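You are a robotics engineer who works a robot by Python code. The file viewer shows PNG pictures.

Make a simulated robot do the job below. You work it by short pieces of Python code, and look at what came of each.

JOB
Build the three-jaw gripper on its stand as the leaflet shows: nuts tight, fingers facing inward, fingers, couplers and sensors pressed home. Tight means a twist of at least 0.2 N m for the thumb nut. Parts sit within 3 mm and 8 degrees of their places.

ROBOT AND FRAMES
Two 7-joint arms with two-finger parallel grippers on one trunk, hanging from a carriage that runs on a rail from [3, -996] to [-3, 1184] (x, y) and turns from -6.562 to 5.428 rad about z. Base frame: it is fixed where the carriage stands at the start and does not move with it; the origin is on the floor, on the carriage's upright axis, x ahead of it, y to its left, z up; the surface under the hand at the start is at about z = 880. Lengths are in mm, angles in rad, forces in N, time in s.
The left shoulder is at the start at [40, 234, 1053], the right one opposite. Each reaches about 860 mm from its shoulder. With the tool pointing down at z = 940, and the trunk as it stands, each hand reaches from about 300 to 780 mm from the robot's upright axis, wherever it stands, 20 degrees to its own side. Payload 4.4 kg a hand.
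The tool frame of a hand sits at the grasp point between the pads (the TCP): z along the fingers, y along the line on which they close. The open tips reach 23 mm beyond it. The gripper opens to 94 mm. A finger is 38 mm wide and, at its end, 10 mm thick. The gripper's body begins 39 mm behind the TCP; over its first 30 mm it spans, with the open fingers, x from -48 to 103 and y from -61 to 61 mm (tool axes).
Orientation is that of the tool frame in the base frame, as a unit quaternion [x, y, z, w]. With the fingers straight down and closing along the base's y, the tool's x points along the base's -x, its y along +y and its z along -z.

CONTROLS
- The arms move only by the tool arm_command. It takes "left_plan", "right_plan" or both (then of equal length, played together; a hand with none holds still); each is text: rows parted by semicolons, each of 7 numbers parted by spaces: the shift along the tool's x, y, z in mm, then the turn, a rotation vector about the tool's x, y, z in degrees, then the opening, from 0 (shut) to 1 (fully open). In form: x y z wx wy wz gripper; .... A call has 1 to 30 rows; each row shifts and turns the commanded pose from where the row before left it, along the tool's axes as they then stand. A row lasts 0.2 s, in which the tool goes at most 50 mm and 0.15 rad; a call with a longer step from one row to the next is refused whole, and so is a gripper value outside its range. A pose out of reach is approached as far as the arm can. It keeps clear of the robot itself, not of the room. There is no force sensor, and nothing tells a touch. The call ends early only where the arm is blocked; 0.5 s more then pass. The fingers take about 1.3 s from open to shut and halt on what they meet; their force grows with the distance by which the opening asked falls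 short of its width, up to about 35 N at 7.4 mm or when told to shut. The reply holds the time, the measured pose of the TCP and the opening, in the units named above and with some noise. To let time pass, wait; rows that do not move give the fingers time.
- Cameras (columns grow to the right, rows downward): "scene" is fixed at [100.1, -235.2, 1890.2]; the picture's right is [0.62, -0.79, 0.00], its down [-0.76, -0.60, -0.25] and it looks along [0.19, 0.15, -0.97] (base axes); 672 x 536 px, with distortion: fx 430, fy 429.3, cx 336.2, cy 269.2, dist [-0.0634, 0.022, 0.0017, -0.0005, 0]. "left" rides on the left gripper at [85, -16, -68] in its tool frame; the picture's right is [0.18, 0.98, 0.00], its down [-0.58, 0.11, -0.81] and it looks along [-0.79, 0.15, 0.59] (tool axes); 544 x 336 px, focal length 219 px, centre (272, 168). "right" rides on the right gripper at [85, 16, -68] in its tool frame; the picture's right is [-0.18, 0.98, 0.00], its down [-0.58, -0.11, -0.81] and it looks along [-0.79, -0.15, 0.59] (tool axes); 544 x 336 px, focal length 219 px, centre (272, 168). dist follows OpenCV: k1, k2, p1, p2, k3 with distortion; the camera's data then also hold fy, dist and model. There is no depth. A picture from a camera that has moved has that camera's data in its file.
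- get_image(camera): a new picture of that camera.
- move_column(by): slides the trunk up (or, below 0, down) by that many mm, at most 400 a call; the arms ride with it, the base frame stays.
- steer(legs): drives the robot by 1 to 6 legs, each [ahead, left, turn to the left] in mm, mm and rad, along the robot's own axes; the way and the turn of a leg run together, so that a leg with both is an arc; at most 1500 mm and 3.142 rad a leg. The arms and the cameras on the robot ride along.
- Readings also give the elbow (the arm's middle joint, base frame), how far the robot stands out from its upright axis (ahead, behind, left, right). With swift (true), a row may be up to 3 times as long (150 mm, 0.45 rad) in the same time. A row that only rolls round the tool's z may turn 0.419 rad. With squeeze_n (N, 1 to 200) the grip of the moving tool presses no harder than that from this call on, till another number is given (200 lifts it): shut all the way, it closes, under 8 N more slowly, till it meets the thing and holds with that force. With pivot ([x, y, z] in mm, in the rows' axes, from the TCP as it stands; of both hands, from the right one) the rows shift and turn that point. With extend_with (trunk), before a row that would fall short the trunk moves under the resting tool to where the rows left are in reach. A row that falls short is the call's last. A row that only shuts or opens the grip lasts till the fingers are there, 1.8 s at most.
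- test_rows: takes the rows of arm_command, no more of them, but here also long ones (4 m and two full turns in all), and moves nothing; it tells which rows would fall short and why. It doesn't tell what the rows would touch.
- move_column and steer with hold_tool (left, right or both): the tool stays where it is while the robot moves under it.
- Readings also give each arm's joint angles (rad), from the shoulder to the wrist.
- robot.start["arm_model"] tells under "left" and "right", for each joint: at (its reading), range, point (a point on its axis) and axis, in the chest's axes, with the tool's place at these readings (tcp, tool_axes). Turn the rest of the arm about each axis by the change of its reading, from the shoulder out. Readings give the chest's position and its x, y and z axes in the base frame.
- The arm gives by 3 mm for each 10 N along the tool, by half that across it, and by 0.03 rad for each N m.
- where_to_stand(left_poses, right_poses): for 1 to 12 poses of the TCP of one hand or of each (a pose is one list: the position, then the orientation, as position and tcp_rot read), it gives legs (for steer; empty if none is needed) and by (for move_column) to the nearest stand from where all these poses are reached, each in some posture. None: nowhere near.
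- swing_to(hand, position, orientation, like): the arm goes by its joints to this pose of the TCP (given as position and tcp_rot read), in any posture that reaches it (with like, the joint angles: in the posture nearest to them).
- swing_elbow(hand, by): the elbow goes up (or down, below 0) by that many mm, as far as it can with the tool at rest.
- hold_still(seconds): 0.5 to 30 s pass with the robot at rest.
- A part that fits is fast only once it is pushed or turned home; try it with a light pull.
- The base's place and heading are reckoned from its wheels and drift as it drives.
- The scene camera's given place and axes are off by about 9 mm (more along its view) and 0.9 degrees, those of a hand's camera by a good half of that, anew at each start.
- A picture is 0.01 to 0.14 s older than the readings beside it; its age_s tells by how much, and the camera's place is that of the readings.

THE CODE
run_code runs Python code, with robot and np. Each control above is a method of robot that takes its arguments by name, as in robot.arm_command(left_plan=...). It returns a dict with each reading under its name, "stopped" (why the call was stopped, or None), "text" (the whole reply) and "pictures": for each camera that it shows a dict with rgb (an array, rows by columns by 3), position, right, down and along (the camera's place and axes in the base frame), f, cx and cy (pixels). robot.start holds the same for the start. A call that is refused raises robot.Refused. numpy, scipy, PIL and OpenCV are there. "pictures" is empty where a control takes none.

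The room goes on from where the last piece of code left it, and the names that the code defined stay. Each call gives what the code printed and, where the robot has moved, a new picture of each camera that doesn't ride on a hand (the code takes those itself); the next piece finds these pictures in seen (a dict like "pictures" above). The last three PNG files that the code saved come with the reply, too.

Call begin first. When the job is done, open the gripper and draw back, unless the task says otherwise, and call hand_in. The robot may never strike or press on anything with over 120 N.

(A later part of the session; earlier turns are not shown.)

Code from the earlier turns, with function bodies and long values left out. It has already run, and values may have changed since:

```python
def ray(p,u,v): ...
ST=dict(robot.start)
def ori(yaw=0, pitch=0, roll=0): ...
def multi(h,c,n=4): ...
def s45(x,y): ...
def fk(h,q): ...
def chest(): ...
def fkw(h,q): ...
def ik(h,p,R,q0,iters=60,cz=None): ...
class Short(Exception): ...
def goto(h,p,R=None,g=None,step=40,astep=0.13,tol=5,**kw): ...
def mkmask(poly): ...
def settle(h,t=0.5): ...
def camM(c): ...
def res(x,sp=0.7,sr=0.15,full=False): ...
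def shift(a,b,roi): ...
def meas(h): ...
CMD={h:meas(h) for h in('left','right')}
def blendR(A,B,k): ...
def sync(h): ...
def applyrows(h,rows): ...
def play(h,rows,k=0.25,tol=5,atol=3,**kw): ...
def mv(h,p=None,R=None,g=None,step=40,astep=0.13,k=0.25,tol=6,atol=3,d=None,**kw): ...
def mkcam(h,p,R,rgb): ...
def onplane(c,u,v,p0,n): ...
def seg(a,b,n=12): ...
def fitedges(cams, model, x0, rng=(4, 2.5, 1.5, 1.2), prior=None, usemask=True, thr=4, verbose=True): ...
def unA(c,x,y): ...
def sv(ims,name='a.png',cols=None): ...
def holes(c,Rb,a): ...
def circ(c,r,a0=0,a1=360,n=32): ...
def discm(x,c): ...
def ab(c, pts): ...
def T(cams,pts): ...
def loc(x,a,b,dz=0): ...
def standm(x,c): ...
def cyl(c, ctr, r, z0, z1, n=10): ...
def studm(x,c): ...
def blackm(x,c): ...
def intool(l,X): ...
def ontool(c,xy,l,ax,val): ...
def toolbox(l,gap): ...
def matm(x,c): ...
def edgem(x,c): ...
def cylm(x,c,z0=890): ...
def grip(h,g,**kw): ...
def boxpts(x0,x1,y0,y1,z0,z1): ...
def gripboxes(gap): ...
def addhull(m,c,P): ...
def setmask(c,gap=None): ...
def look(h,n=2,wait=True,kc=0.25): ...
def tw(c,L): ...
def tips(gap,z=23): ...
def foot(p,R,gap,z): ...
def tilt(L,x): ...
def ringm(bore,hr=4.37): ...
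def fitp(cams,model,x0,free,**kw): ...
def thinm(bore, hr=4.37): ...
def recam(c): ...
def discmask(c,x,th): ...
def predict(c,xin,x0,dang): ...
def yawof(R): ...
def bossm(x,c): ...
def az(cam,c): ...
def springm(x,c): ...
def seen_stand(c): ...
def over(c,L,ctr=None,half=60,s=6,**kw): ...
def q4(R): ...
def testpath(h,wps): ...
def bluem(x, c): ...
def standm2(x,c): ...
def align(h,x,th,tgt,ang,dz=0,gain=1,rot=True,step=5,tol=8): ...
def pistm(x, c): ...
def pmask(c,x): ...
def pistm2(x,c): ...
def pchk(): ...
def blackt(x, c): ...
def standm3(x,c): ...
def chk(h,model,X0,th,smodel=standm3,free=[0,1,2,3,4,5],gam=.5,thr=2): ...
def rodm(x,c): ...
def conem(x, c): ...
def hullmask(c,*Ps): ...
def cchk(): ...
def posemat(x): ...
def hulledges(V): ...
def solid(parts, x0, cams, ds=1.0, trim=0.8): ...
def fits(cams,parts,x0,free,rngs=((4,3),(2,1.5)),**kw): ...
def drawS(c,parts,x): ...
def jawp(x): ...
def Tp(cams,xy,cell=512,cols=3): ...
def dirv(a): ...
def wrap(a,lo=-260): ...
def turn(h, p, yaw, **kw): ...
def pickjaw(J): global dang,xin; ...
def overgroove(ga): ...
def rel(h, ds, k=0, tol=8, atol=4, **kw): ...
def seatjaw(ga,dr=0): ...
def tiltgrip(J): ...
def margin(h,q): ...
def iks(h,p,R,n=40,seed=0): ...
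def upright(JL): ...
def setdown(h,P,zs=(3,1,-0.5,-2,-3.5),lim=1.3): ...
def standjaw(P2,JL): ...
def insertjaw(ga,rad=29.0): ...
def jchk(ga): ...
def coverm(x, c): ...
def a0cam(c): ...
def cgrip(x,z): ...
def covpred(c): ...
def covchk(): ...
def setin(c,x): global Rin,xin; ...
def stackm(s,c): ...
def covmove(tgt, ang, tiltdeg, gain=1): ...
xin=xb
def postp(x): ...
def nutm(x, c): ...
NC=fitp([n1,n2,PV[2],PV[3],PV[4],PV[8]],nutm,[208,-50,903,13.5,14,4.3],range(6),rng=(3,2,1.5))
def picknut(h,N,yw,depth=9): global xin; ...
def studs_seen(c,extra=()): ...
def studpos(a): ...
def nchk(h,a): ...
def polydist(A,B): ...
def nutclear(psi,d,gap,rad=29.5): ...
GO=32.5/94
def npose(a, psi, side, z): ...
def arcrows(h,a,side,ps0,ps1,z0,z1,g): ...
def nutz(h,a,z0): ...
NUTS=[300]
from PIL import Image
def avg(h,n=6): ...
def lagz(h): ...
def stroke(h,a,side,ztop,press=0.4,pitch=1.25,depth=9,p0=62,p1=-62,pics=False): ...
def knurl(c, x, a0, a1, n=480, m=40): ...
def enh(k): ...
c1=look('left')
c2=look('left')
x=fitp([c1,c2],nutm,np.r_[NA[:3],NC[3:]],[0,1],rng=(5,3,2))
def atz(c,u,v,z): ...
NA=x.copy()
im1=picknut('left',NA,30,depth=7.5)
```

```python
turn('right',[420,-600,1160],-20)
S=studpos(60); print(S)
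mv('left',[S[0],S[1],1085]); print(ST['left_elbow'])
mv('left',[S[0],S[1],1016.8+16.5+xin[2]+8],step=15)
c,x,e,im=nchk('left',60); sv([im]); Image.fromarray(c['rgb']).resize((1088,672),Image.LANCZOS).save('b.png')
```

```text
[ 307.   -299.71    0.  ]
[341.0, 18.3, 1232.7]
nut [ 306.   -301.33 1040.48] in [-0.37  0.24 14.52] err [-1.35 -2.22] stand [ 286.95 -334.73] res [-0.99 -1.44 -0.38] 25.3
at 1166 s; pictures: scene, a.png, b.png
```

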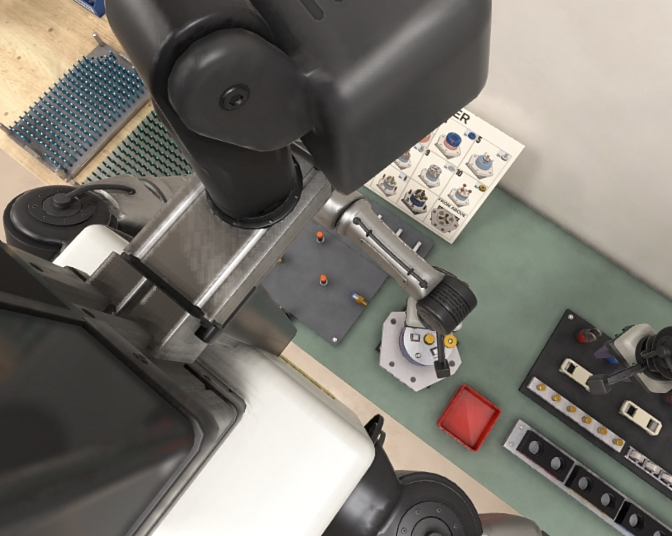

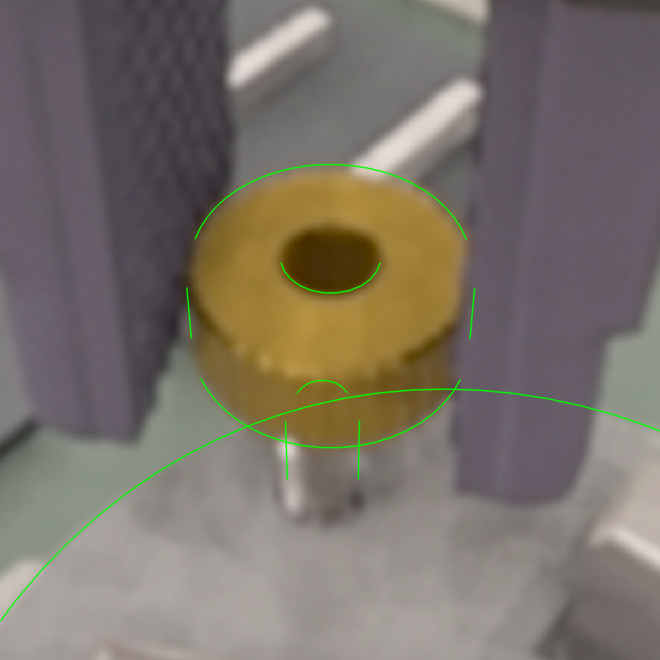

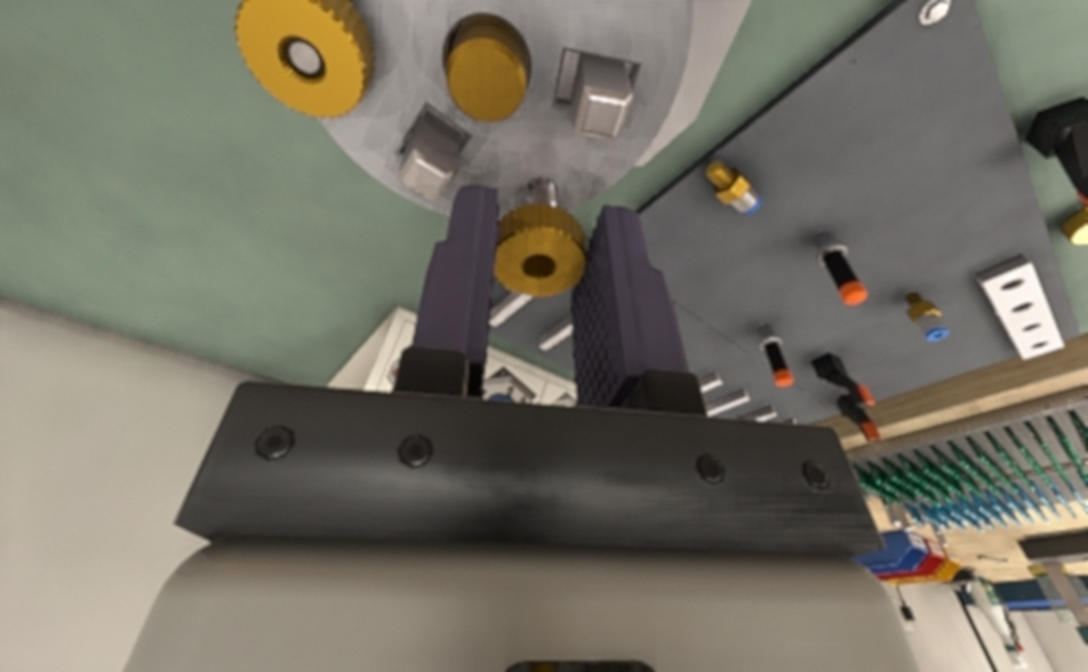

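```python
mv('left',d=[-e[0],-e[1],-5],k=0,step=5); c,x,e,im1=nchk('left',60)
if np.linalg.norm(e)>0.5: 
    mv('left',d=[-e[0]*.8,-e[1]*.8,-1],k=0,step=5); c,x,e,im2=nchk('left',60)
else: im2=im1
sv([im1,im2])
```

```text
nut [ 307.6  -298.83 1035.54] in [-0.18  0.15 14.52] err [0.17 0.73] stand [ 287.03 -335.17] res [-0.63 -0.99 -0.32] 25.3
nut [ 307.8  -297.92 1034.23] in [-0.15  0.11 14.52] err [0.93 1.24] stand [ 286.47 -334.79] res [-0.29  0.55 -0.63] 25.3
at 1168 s; pictures: scene, a.png
```

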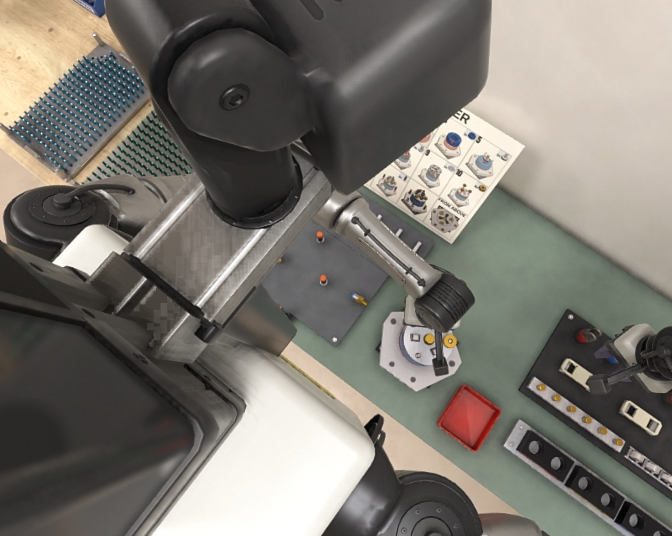

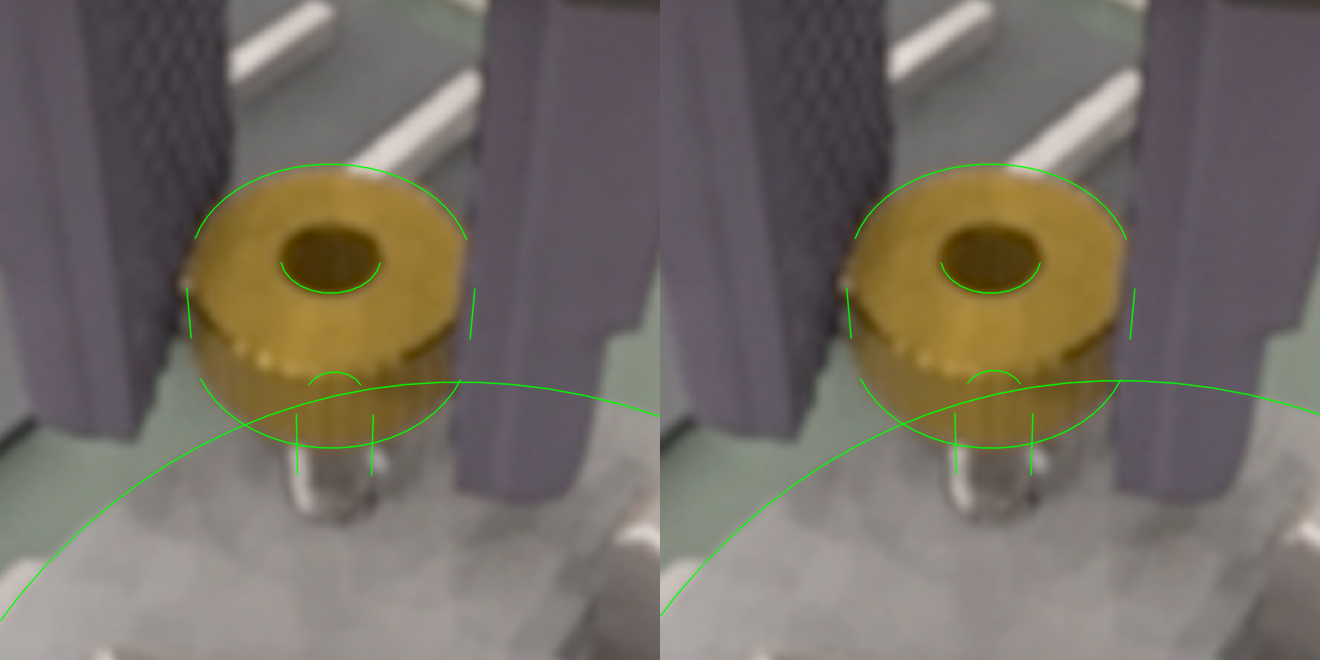

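```python
mv('left',d=[-0.3,-0.5,0],k=0); ims=[]
for i in range(7):
    mv('left',d=[0,0,-2],k=0,step=3); c,x,e,im=nchk('left',60); ims.append(im[::2,::2])
    if c['tcp'][2]-CMD['left'][0][2]>1.6: break
sv(ims,cols=4)
```

```text
nut [ 307.01 -299.5  1033.09] in [-0.15  0.16 14.51] err [0.16 0.04] stand [ 286.45 -335.16] res [-0.7  -0.54  0.23] 25.3
nut [ 306.35 -300.03 1032.66] in [-0.19  0.18 14.51] err [-0.24 -0.23] stand [ 286.19 -335.42] res [-1.36 -1.12  1.8 ] 25.3
at 1170 s; pictures: scene, a.png
```

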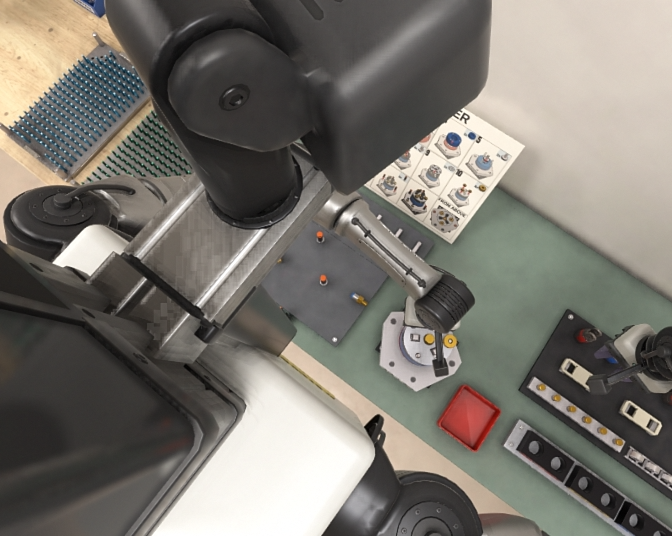

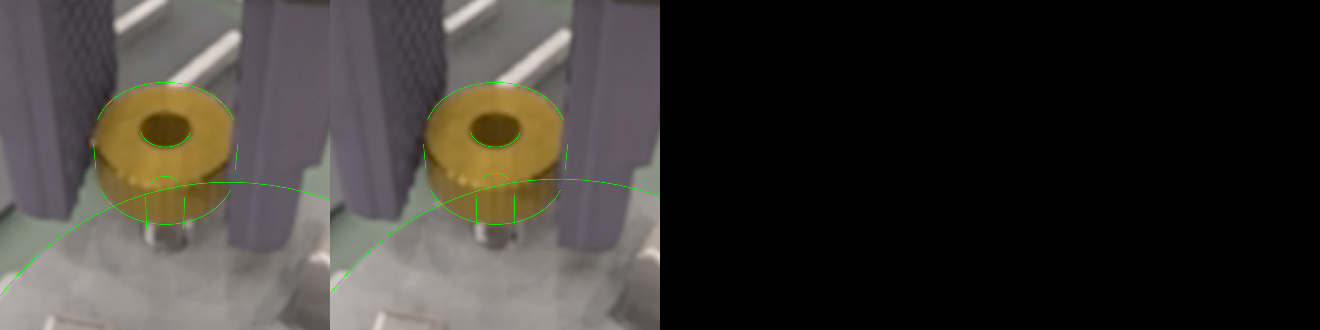

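```python
ims=[]
for i in range(6):
    mv('left',d=[0,0,-2 if i else -1.5],k=0,step=3); c,x,e,im=nchk('left',60); ims.append(im[::2,::2])
    if c['tcp'][2]-CMD['left'][0][2]>2.2: break
sv(ims,cols=3)
```

```text
nut [ 306.51 -299.51 1029.01] in [-0.16  0.06 14.51] err [-0.48 -0.27] stand [ 286.58 -334.86] res [-1.24 -0.44 -0.35] 25.3
nut [ 306.49 -299.44 1027.78] in [-0.12  0.08 14.51] err [-0.76 -0.36] stand [ 286.85 -334.7 ] res [-1.21 -0.36  0.41] 25.3
nut [ 305.94 -299.75 1027.92] in [-0.09  0.06 14.52] err [-0.86 -0.45] stand [ 286.4  -334.93] res [-1.75 -0.66  2.56] 25.3
at 1173 s; pictures: scene, a.png
```

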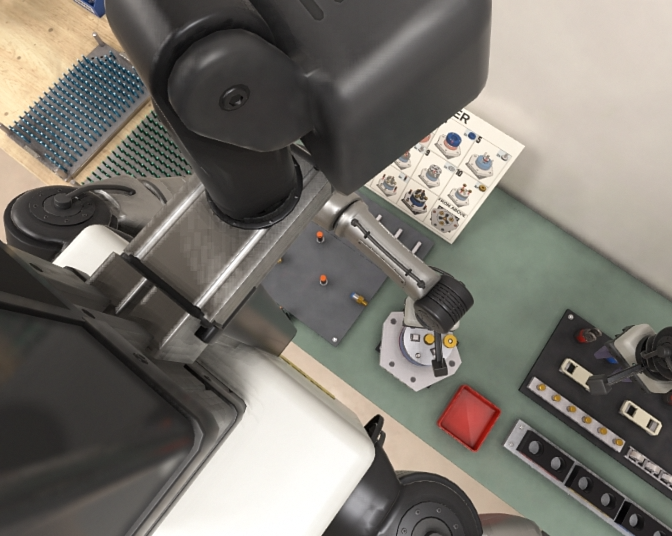

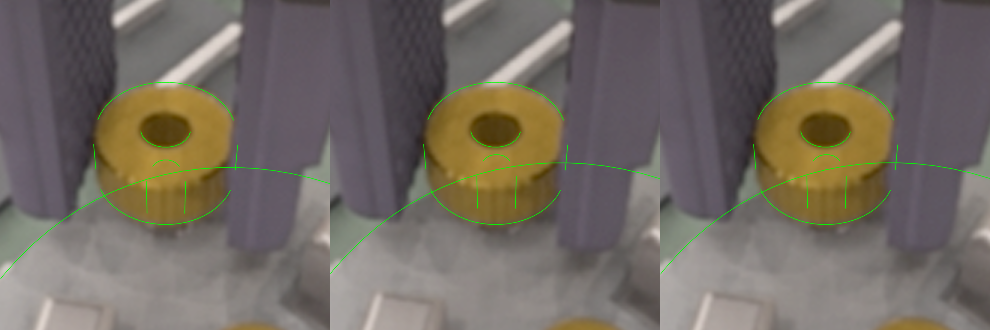

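```python
mv('left',d=[0,0,1.8],k=0); print(grip('left',GO)); c,x,im1=nutz('left',60,1026); print(x)
mv('left',d=[0,0,14],k=0.3,step=6); c,x,im2=nutz('left',60,x[2]); print(x)
sv([im1,im2])
```

```text
32.3
[ 306.14 -299.19 1024.29   13.37   10.85    4.62]
[ 306.63 -298.86 1024.23   13.37   10.85    4.62]
at 1176 s; pictures: scene, a.png
```

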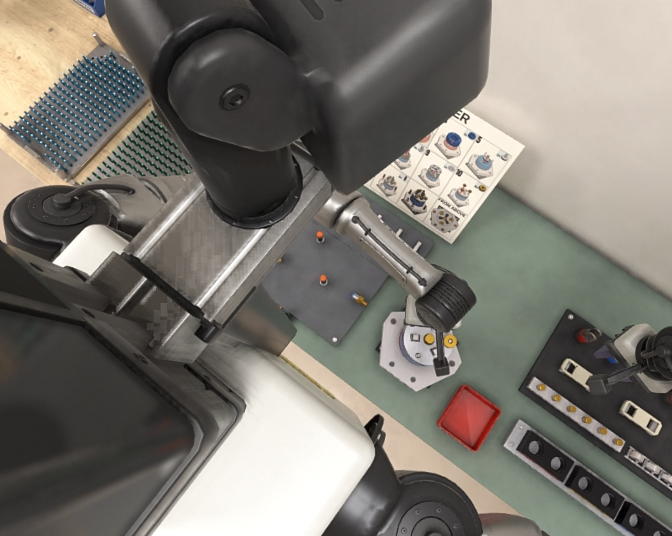

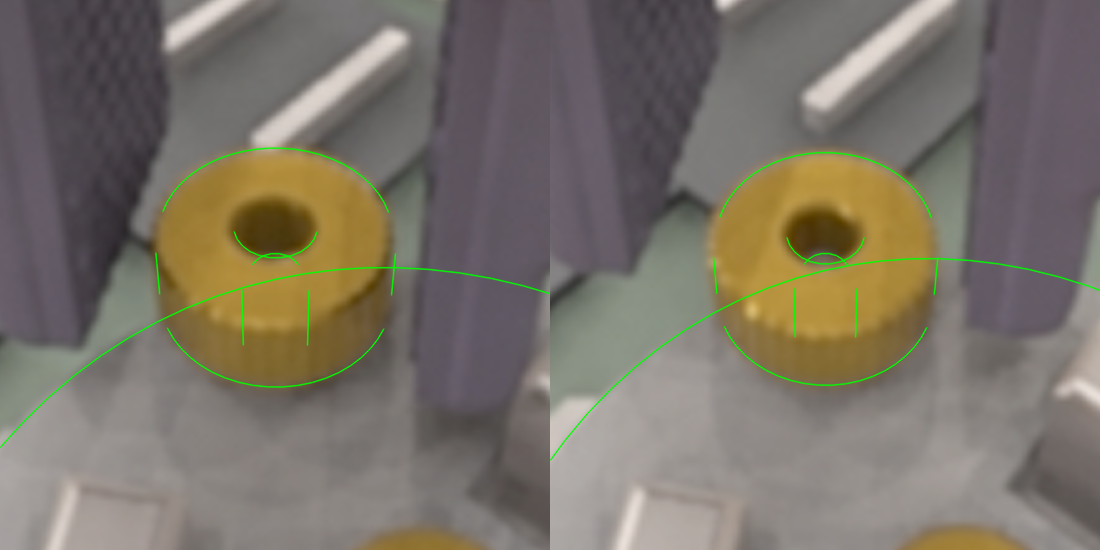

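```python
NUTS.append(60)
mv('left',d=[0,0,35],g=0.4); mv('left',[260,-100,1090]); mv('left',[175,60,1040]); print(ST['left_elbow'])
mv('left',[145,57,1000]); c1=look('left')
mv('left',[160,67,975]); c2=look('left')
x=fitp([c1,c2],nutm,np.r_[145,57,897,NC[3:]],[0,1],rng=(8,5,3,2)); x=fitp([c1,c2],nutm,x,[0,1,2],rng=(3,2))
sv([over(c,nutm(x,c),half=50,s=6) for c in (c1,c2)])
Image.fromarray(c1['rgb']).resize((1088,672),Image.LANCZOS).save('b.png'); print(ST['left_elbow'])
```

```text
[208.3, 380.2, 1264.5]
fit [145.3   57.53 897.    13.37  10.85   4.62]
fit [144.99  57.25 897.97  13.37  10.85   4.62]
[196.8, 372.1, 1245.2]
at 1183 s; pictures: scene, a.png, b.png
```

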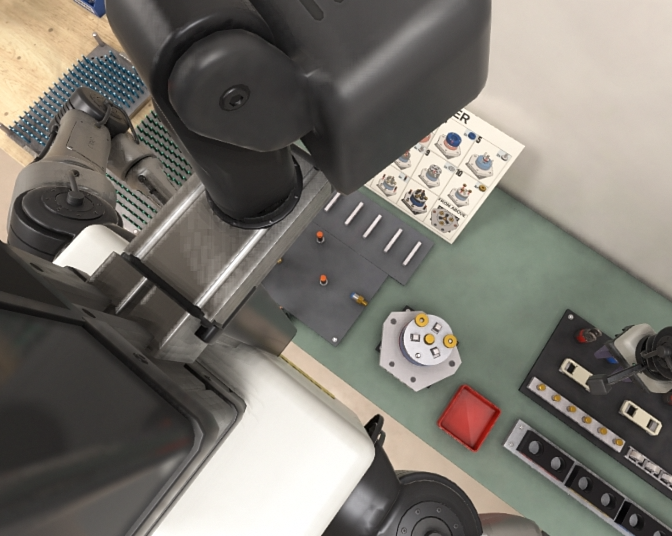

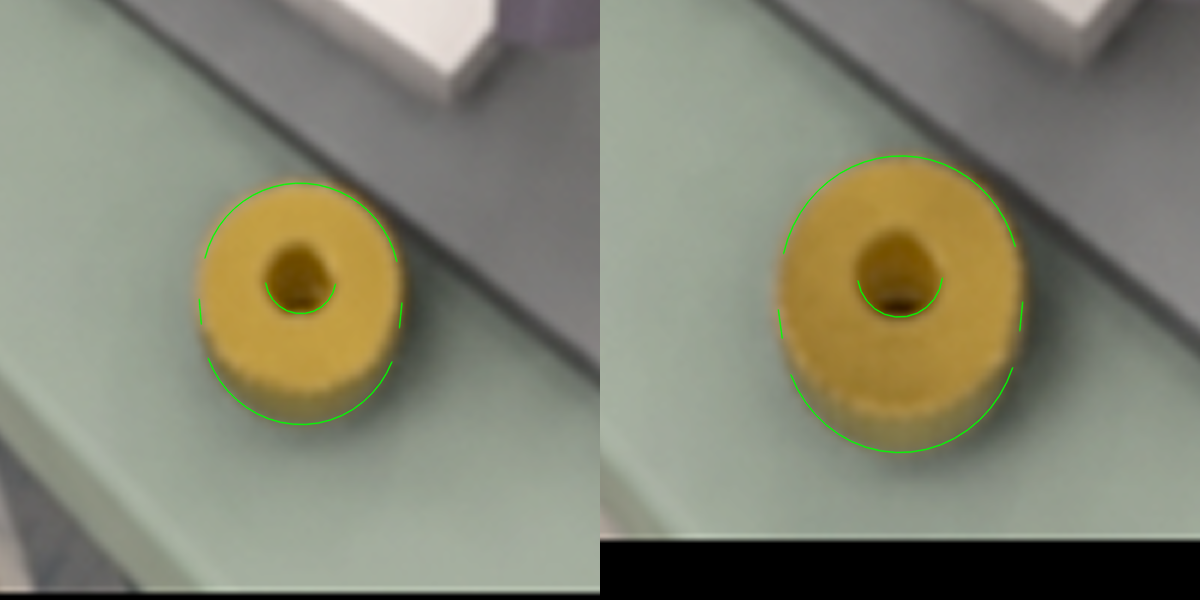

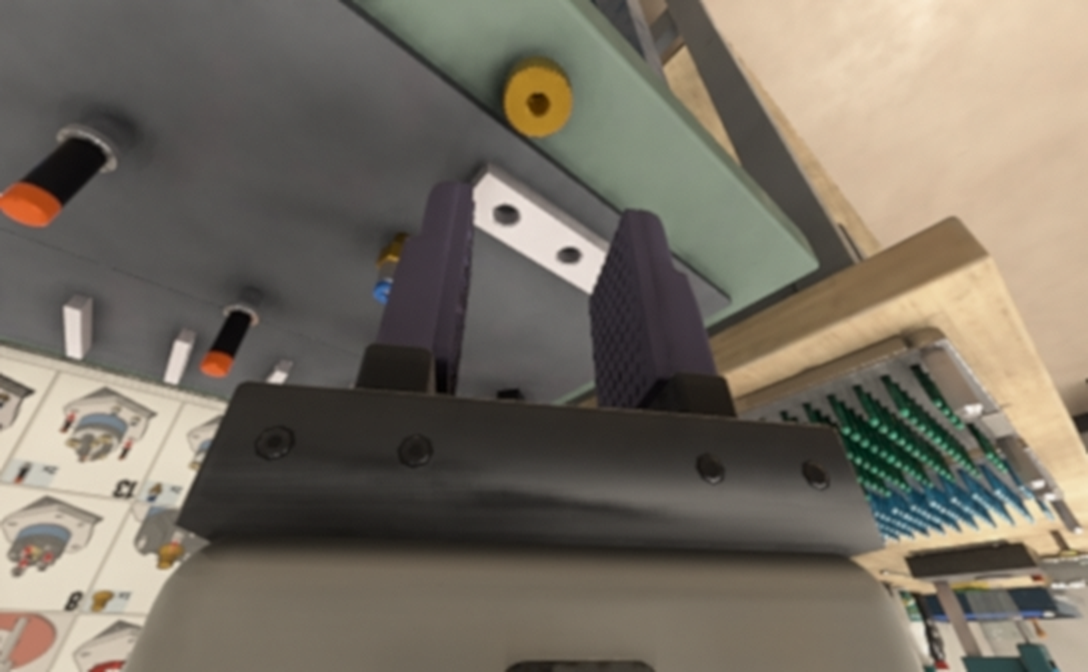

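```python
NB=x.copy(); NB[2]=897.5; print(atz(c1,489/2,165/2,900),atz(c1,400/2,40/2,888))
im1=picknut('left',NB,0,depth=6.5)
mv('left',[170,50,1090]); mv('left',[260,-150,1090],ori(30)); print(ST['left_elbow'])
S=studpos(180)
mv('left',[S[0],S[1],1085]); print(ST['left_elbow'])
mv('left',[S[0],S[1],1016.8+16.5+xin[2]+8],step=15)
c,x,e,im=nchk('left',180); sv([im1,im]); Image.fromarray(c['rgb']).resize((1088,672),Image.LANCZOS).save('b.png')
```

```text
[177.68  57.48 900.  ] [163.43   6.72 888.  ]
[-0.05 -0.46]
[ 0.16 -1.13]
25.8
[-0.09 -0.03 16.72] 25.8
time: 1190.8
left_position: [160.6, 54.0, 1036.5]
left_tcp_rot: [0.003, 1.0, -0.001, -0.001]
left_finger_gap: 25.8
left_joint angles: [0.869, 0.869, -2.053, 2.512, 0.471, -1.44, 1.852]
left_elbow: [237.5, 362.8, 1269.1]
left hand out of reach, approached as far as the arm can: row 3 (row 3: joint 4 at its end (1 is at the shoulder); short by 17.0 mm and 0.0 rad)
right_position: [420.0, -600.5, 1160.8]
right_tcp_rot: [0.171, 0.985, 0.002, 0.0]
right_finger_gap: 32.7
right_joint angles: [1.365, 1.37, -1.698, 1.892, -1.716, 1.271, -2.26]
right_elbow: [135.2, -735.8, 1424.3]
left joints allow a turn about the tool's z of: [5.236, -2.967]
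trunk travel left (down, up): [-587.0, 183.0]
robot x, y, heading: [3.8, -138.8, -0.011]
stands out: [476.0, 94.0, 580.0, 665.0]
chest position: [0.2, -137.6, 1449.3]
chest axes: [[1.0, -0.0093, 0.0], [0.0093, 1.0, 0.0], [0.0, 0.0, 1.0]] 
cmd [ 170.   50. 1090.]
Traceback (most recent call last):
  File "code128", line 3, in <module>
    mv('left',[170,50,1090]); mv('left',[260,-150,1090],ori(30)); print(ST['left_elbow'])
    ~~^^^^^^^^^^^^^^^^^^^^^^
  File "code24", line 28, in mv
    return play(h,mkrows(p0,R0,np.array(p,float),R,g,step,astep),k,tol,atol,**kw)
  File "code24", line 19, in play
    raise Short('%s off by %.1f mm %.1f deg'%(h,e,ea))
Short: left off by 54.4 mm 0.2 deg
at 1191 s; pictures: scene
```

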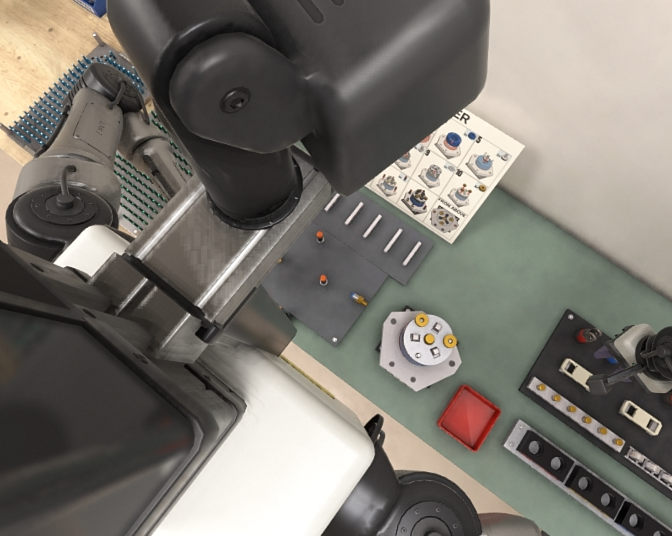

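```python
sync('left'); mv('left',[230,0,1040],ori(10)); mv('left',[270,-150,1090],ori(30)); print(ST['left_elbow'])
S=studpos(180)
mv('left',[S[0],S[1],1085]); print(ST['left_elbow'])
mv('left',[S[0],S[1],1016.8+16.5+xin[2]+8],step=15)
c,x,e,im=nchk('left',180); sv([im1,im]); Image.fromarray(c['rgb']).resize((1088,672),Image.LANCZOS).save('b.png')
```

```text
[339.0, 167.5, 1230.8]
[319.3, -22.6, 1224.2]
nut [ 246.15 -335.7  1040.54] in [-0.07  0.23 16.72] err [ 1.4 -0.7] stand [ 285.8  -334.86] res [ 0.31 -0.32 -0.56] 25.8
at 1196 s; pictures: scene, a.png, b.png
```

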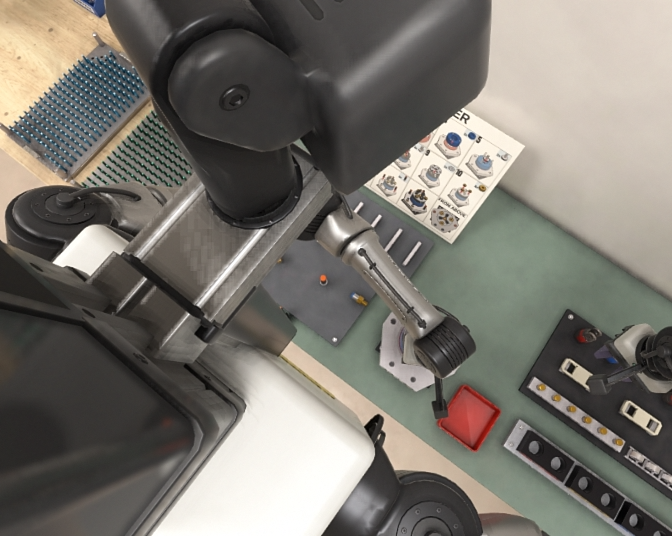

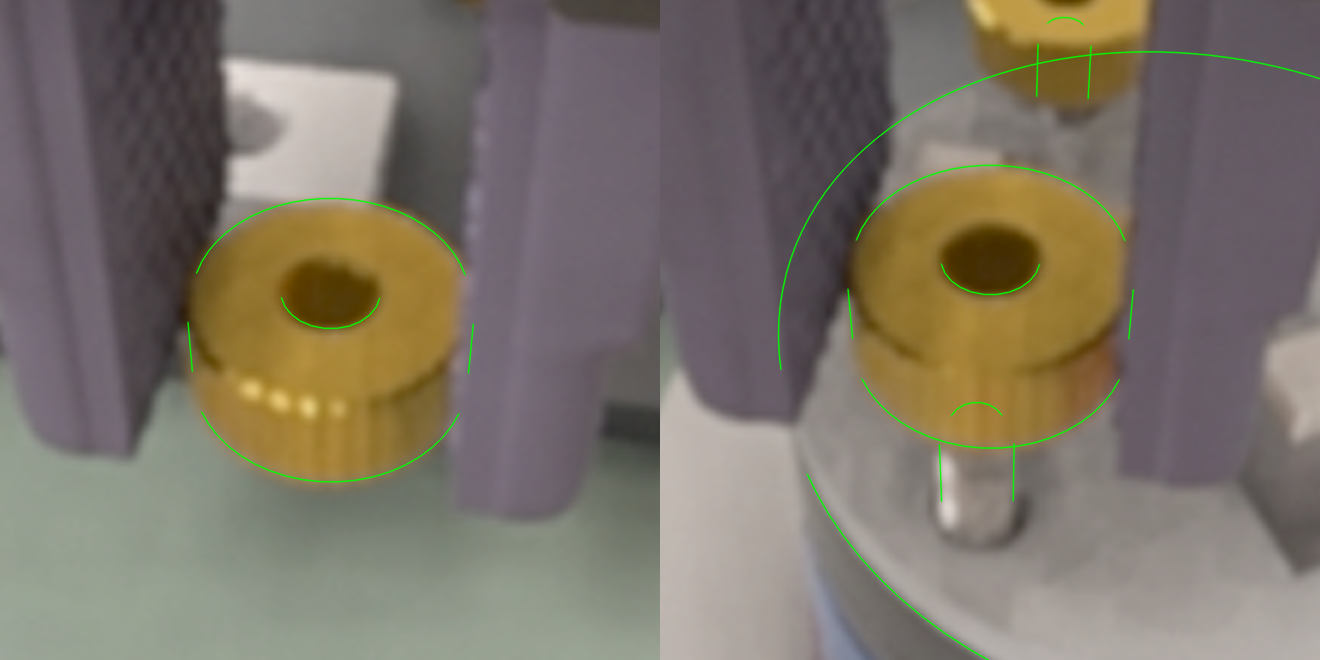

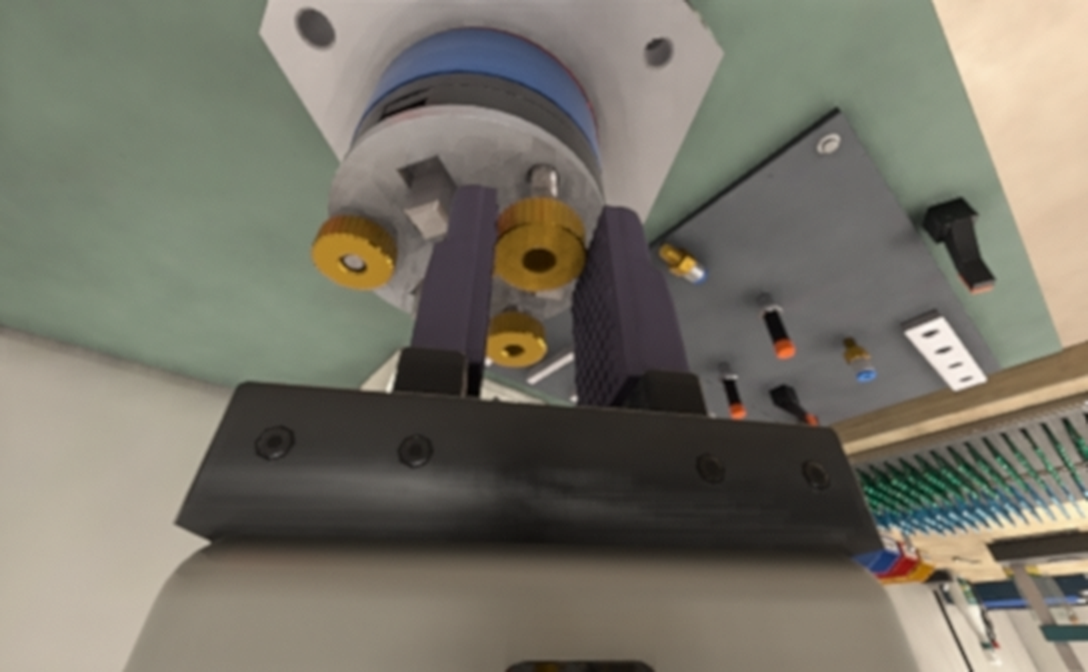

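```python
mv('left',d=[-e[0],-e[1],-5],k=0,step=5); c,x,e,im1=nchk('left',180)
if np.linalg.norm(e)>0.6: 
    mv('left',d=[-e[0]*.7,-e[1]*.7,-1],k=0,step=5); c,x,e,im1=nchk('left',180)
ims=[im1[::2,::2]]
if np.linalg.norm(e)<1.2:
  for i in range(6):
    mv('left',d=[0,0,-2],k=0,step=3); c,x,e,im=nchk('left',180); ims.append(im[::2,::2])
    if c['tcp'][2]-CMD['left'][0][2]>2.2: break
sv(ims,cols=4)
```

```text
nut [ 246.52 -335.   1034.35] in [-0.04  0.23 16.72] err [1.22 0.59] stand [ 286.34 -335.45] res [ 2.1  -0.3  -1.75] 25.8
nut [ 244.57 -334.86 1034.88] in [-0.09  0.24 16.72] err [-0.12  0.06] stand [ 285.74 -334.78] res [ 0.97  0.21 -0.22] 25.8
nut [ 243.69 -334.45 1032.11] in [-0.02  0.23 16.72] err [-0.3   0.63] stand [ 285.03 -334.94] res [ 0.16  0.67 -0.99] 25.8
nut [ 244.21 -335.16 1030.77] in [ 0.07  0.16 16.72] err [-0.41  0.02] stand [ 285.67 -335.04] res [ 0.72  0.08 -0.33] 25.8
nut [ 243.82 -334.69 1028.71] in [ 0.06  0.16 16.72] err [ 0.01 -0.03] stand [ 284.86 -334.52] res [ 0.32  0.51 -0.4 ] 25.8
nut [ 244.64 -335.26 1026.89] in [ 0.02  0.16 16.72] err [-0.29  0.  ] stand [ 285.99 -335.12] res [ 1.11 -0.07 -0.21] 25.8
nut [ 243.82 -335.6  1024.65] in [ 0.43  0.13 16.72] err [-0.93 -0.82] stand [ 285.8  -334.63] res [ 0.61 -0.17 -0.45] 25.7
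nut [ 243.87 -335.54 1024.09] in [ 0.44  0.15 16.72] err [-0.53 -0.78] stand [ 285.45 -334.62] res [ 0.7  -0.13  0.99] 25.7
at 1205 s; pictures: scene, a.png
```

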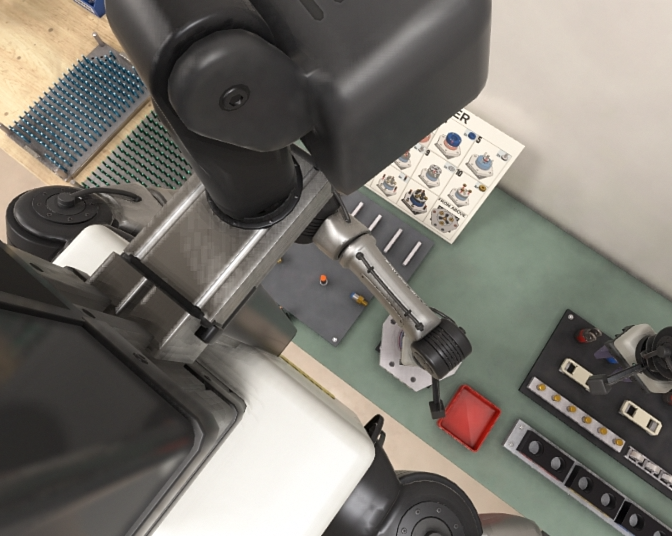

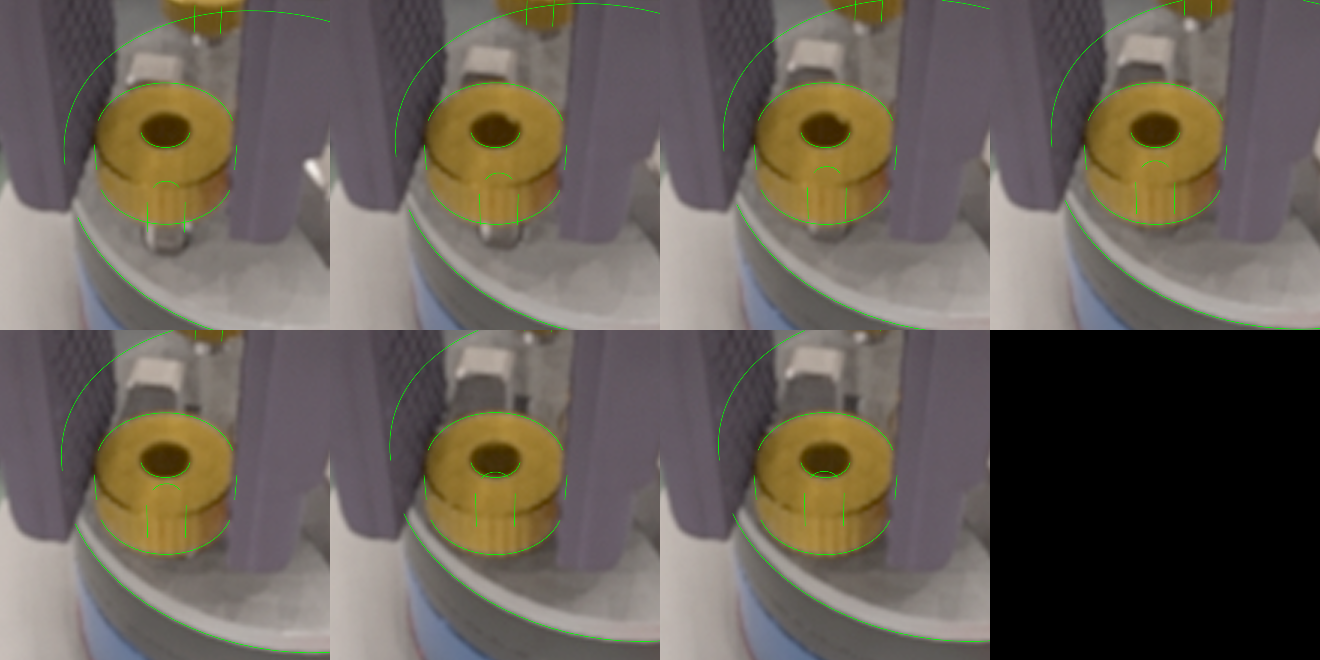

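```python
mv('left',d=[0,0,0.8],k=0); print(grip('left',GO)); mv('left',d=[0,0,14],k=0.3,step=6); c,x,im1=nutz('left',180,1024); print(x); NUTS.append(180)
mv('left',d=[0,0,40]); mv('left',[300,-100,1100]); mv('left',[380,250,1130],ori(0)); print(ST['left_elbow'])
sync('right')
p,R=npose(60,0,1,1085); print(p,yawof(R))
print(testpath('right',[([380,-450,1120],ori(-70)),(p,R),npose(60,0,1,1036),npose(60,62,1,1036),npose(60,0,1,1036),npose(60,-62,1,1031)]))
turn('right',[380,-450,1120],-70); turn('right',p,-119.8); mv('right',*npose(60,0,1,1058),g=GO,step=15); c,x,im2=nutz('right',60,1024); print(x,c['tcp']-CMD['right'][0]); print(ST['right_elbow'])
sv([im1,im2])
```

```text
32.7
[ 244.39 -334.99 1023.3    13.37   10.85    4.62]
[150.7, 454.9, 1396.4]
[ 311.97 -291.03 1085.  ] -119.8
every row is in reach
[ 307.26 -299.43 1024.06   13.37   10.85    4.62] [1.76 1.45 1.11]
[275.0, -609.6, 1279.7]
at 1217 s; pictures: scene, a.png
```

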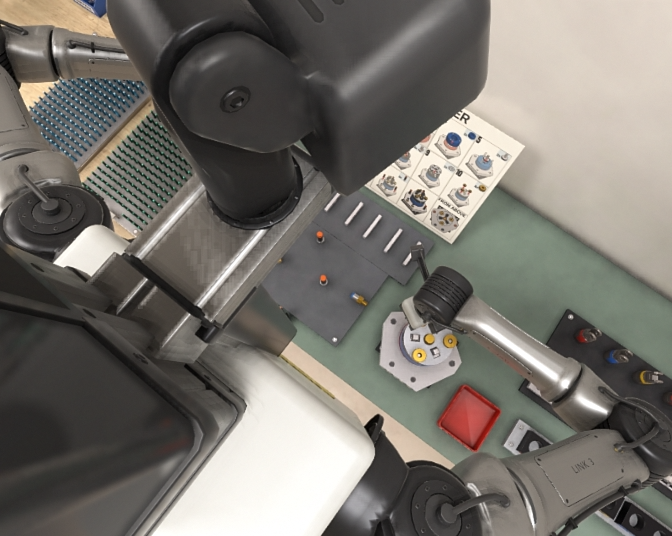

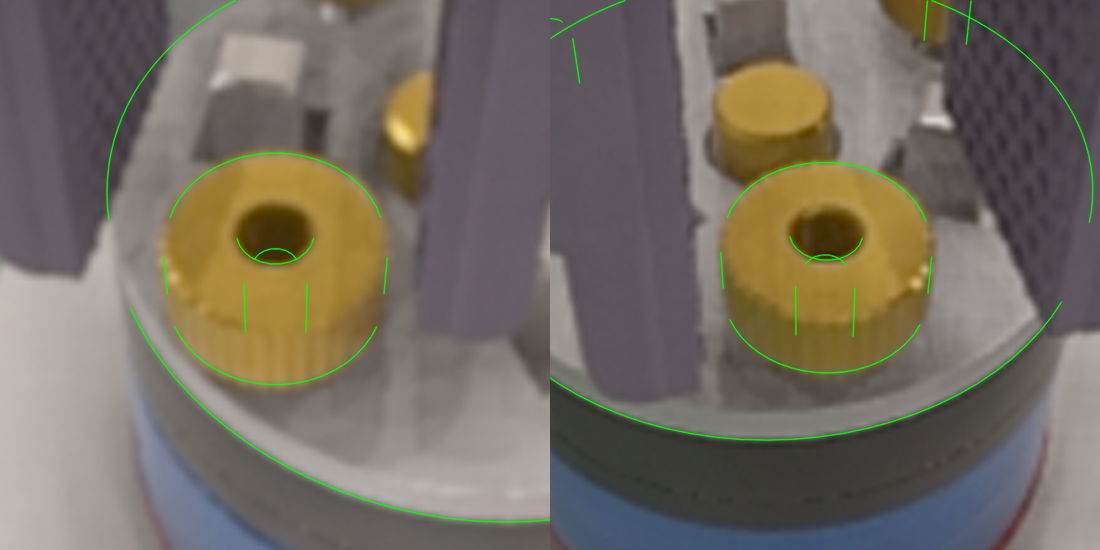

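```python
h='right'
CMD[h]=(CMD[h][0]+0.7*(c['tcp']-CMD[h][0]),CMD[h][1])
print(mv(h,*npose(60,0,1,1048),k=0.3,step=6)); print(mv(h,*npose(60,0,1,1038),k=0.3,step=5))
print(play(h,arcrows(h,60,1,0,62,1038,1038,GO),k=0.25))
zt=1024.0; ims=[]
for i in range(4):
    z,lag,im=stroke(h,60,1,zt,press=0.9 if i<2 else 0.3); ims.append(im); zt=z
sv(ims,cols=2)
```

```text
[ 0.39 -0.05 -0.11]
[-2.28 -0.56 -1.98]
[ 0.09 -1.5  -1.09]
lag held [-0.26 -0.23] free [-0.26 -0.17] res [-0.1 -0.5 -0.3] z 1036.4 gap 25.4 nut top 1023.93
lag held [0.08 0.08] free [-0.03  0.12] res [-1.29 -0.66  0.16] z 1036.8 gap 25.3 nut top 1023.41
lag held [-0.49 -0.45] free [-0.15 -0.04] res [-1.27  1.13  0.67] z 1037.4 gap 25.4 nut top 1022.74
lag held [-0.26 -0.29] free [-0.15 -0.21] res [-0.76 -0.43  0.44] z 1036.5 gap 25.9 nut top 1022.45
at 1262 s; pictures: scene, a.png
```

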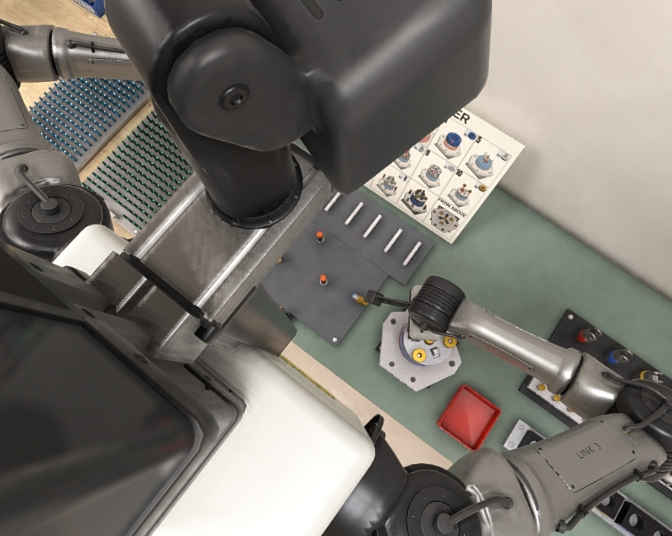

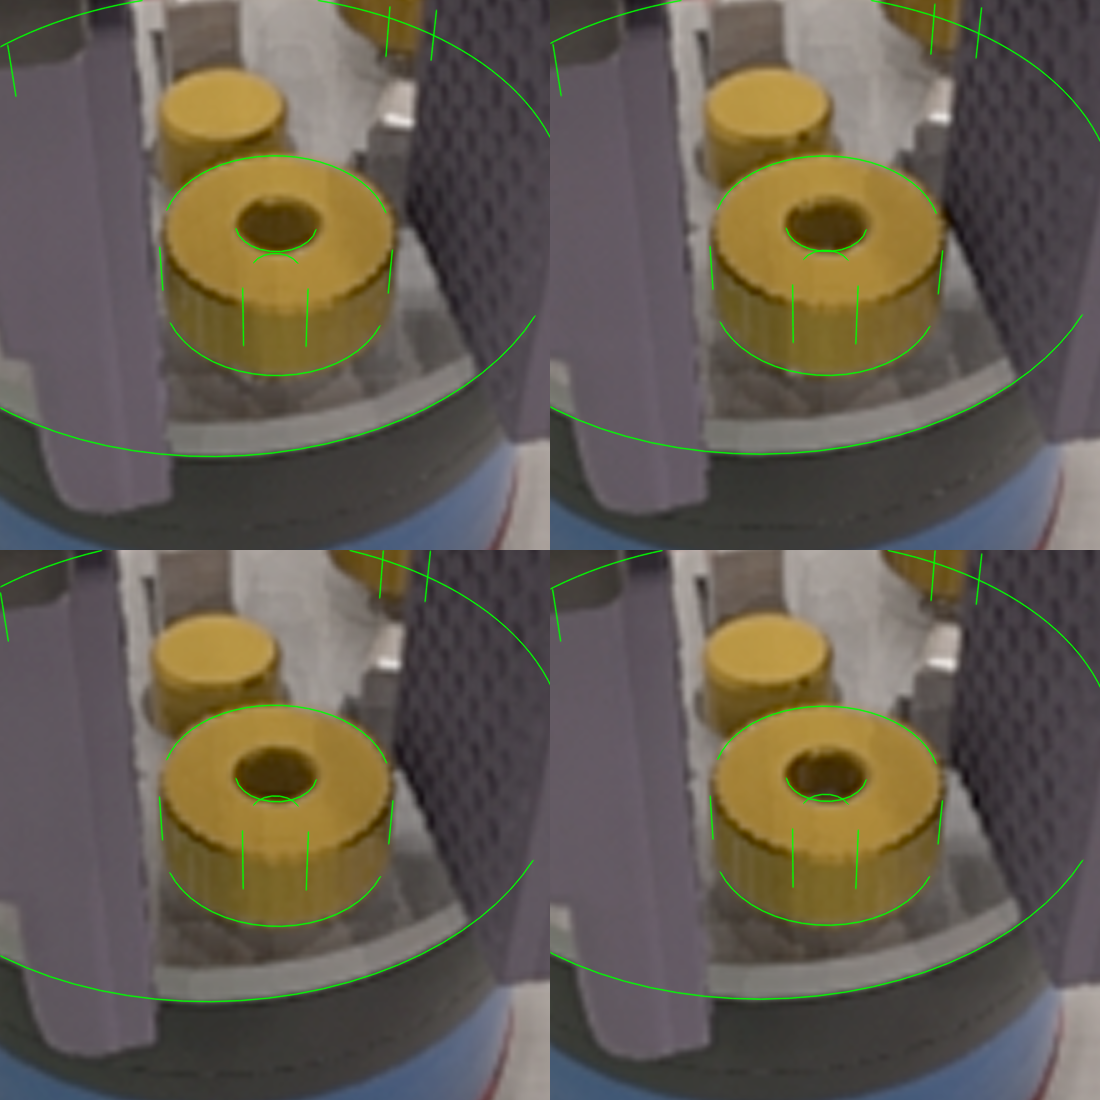

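```python
def stroke(h,a,side,ztop,press=0.3,pitch=1.25,depth=9,p0=62,p1=-62):
    z=ztop-depth+23; z2=z-press-pitch*(p0-p1)/360
    e=mv(h,*npose(a,p0,side,z),k=0,g=GO); CMD[h]=(CMD[h][0]+0.4*e,CMD[h][1]); grip(h,0,squeeze_n=200)
    play(h,arcrows(h,a,side,p0,p1+3,z-press,z2,0),k=0,tol=8,atol=5); l0=lagz(h)
    play(h,arcrows(h,a,side,p1+3,p1,z2,z2,0),k=0,tol=8,atol=5)
    l1=lagz(h); pm,Rm=meas(h); res=pm-CMD[h][0]; gap=ST[h+'_finger_gap']
    grip(h,GO); l2=lagz(h); z1=CMD[h][0][2]
    play(h,arcrows(h,a,side,p1,0,z1,z,GO),k=0.25,tol=8); c,x,im=nutz(h,a,ztop)
    play(h,arcrows(h,a,side,0,p0,z,z,GO),k=0.25,tol=8)
    print('lag %.2f %.2f free %.2f'%(l0.mean(),l1.mean(),l2.mean()),'res',res,'z %.1f'%pm[2],'gap',gap,'nut top %.2f'%x[2]); return x[2],l1.mean()-l2.mean(),im
ims=[]
for i in range(7):
    z,lag,im=stroke(h,60,1,zt); ims.append(im); zt=0.6*z+0.4*(zt-0.43)
sv([ims[0],ims[-1]],cols=2)
```

```text
lag -0.07 -0.04 free -0.16 res [ 0.07 -0.16  0.88] z 1036.6 gap 25.9 nut top 1022.11
lag -0.02 0.07 free 0.00 res [-1.26 -0.39 -0.98] z 1034.4 gap 26.0 nut top 1021.49
lag 0.06 0.23 free -0.06 res [-2.02  0.13  1.67] z 1036.5 gap 25.7 nut top 1021.04
lag -0.28 -0.19 free -0.21 res [-1.03 -0.24  0.55] z 1034.9 gap 25.3 nut top 1020.76
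lag -0.29 -0.22 free -0.35 res [-1.72 -0.3  -0.41] z 1033.6 gap 25.4 nut top 1020.18
lag -0.29 0.11 free -0.16 res [-0.55 -0.2  -0.52] z 1033.0 gap 25.6 nut top 1019.70
lag -0.32 -0.01 free -0.08 res [-0.18  0.01 -0.12] z 1032.9 gap 26.0 nut top 1019.37
at 1335 s; pictures: scene, a.png
```

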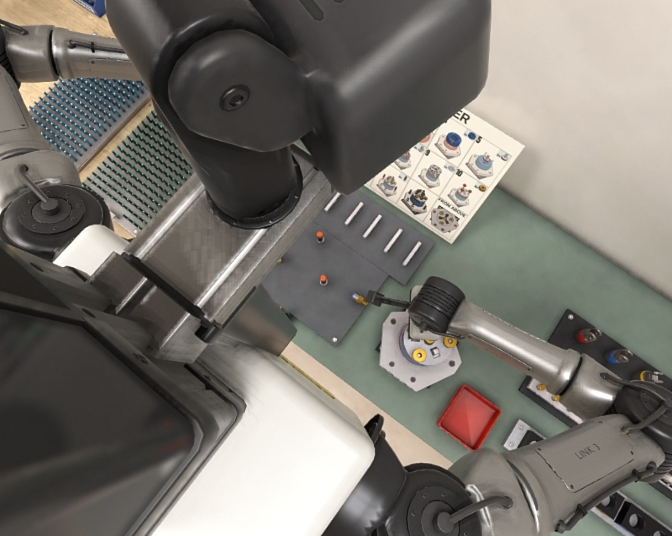

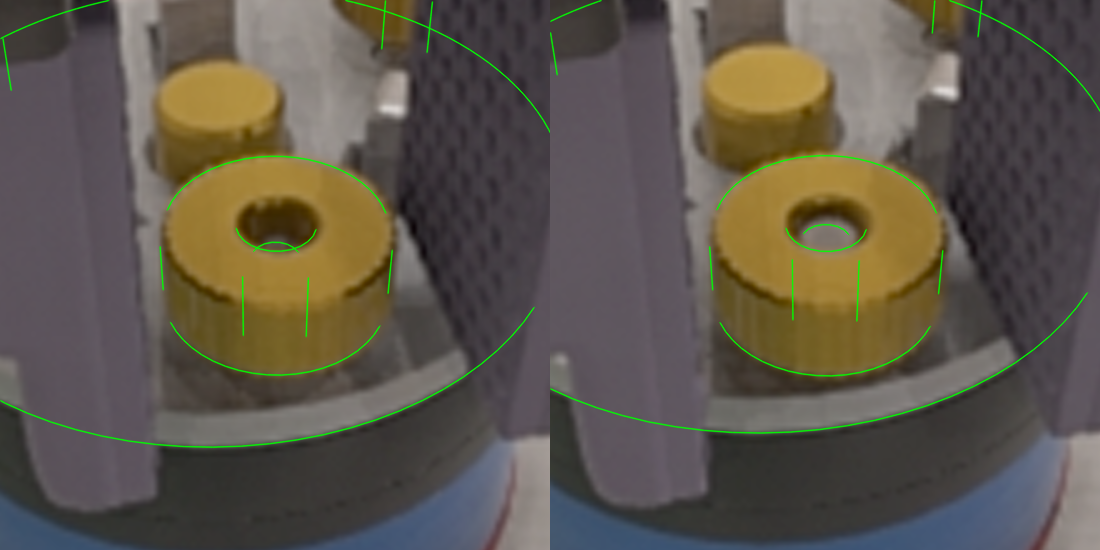

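```python
ims=[]
for i in range(4):
    z,lag,im=stroke(h,60,1,max(zt,1018.5),press=0.1); ims.append(im); zt=0.6*z+0.4*(zt-0.43)
    if lag>0.5: break
sv([ims[0],ims[-1]],cols=2)
```

```text
lag 0.33 -0.06 free -0.15 res [-0.93 -0.23  0.25] z 1033.1 gap 25.8 nut top 1019.18
lag -0.11 0.07 free -0.54 res [ 1.02 -0.35  1.27] z 1033.8 gap 25.1 nut top 1019.15
at 1357 s; pictures: scene, a.png
```

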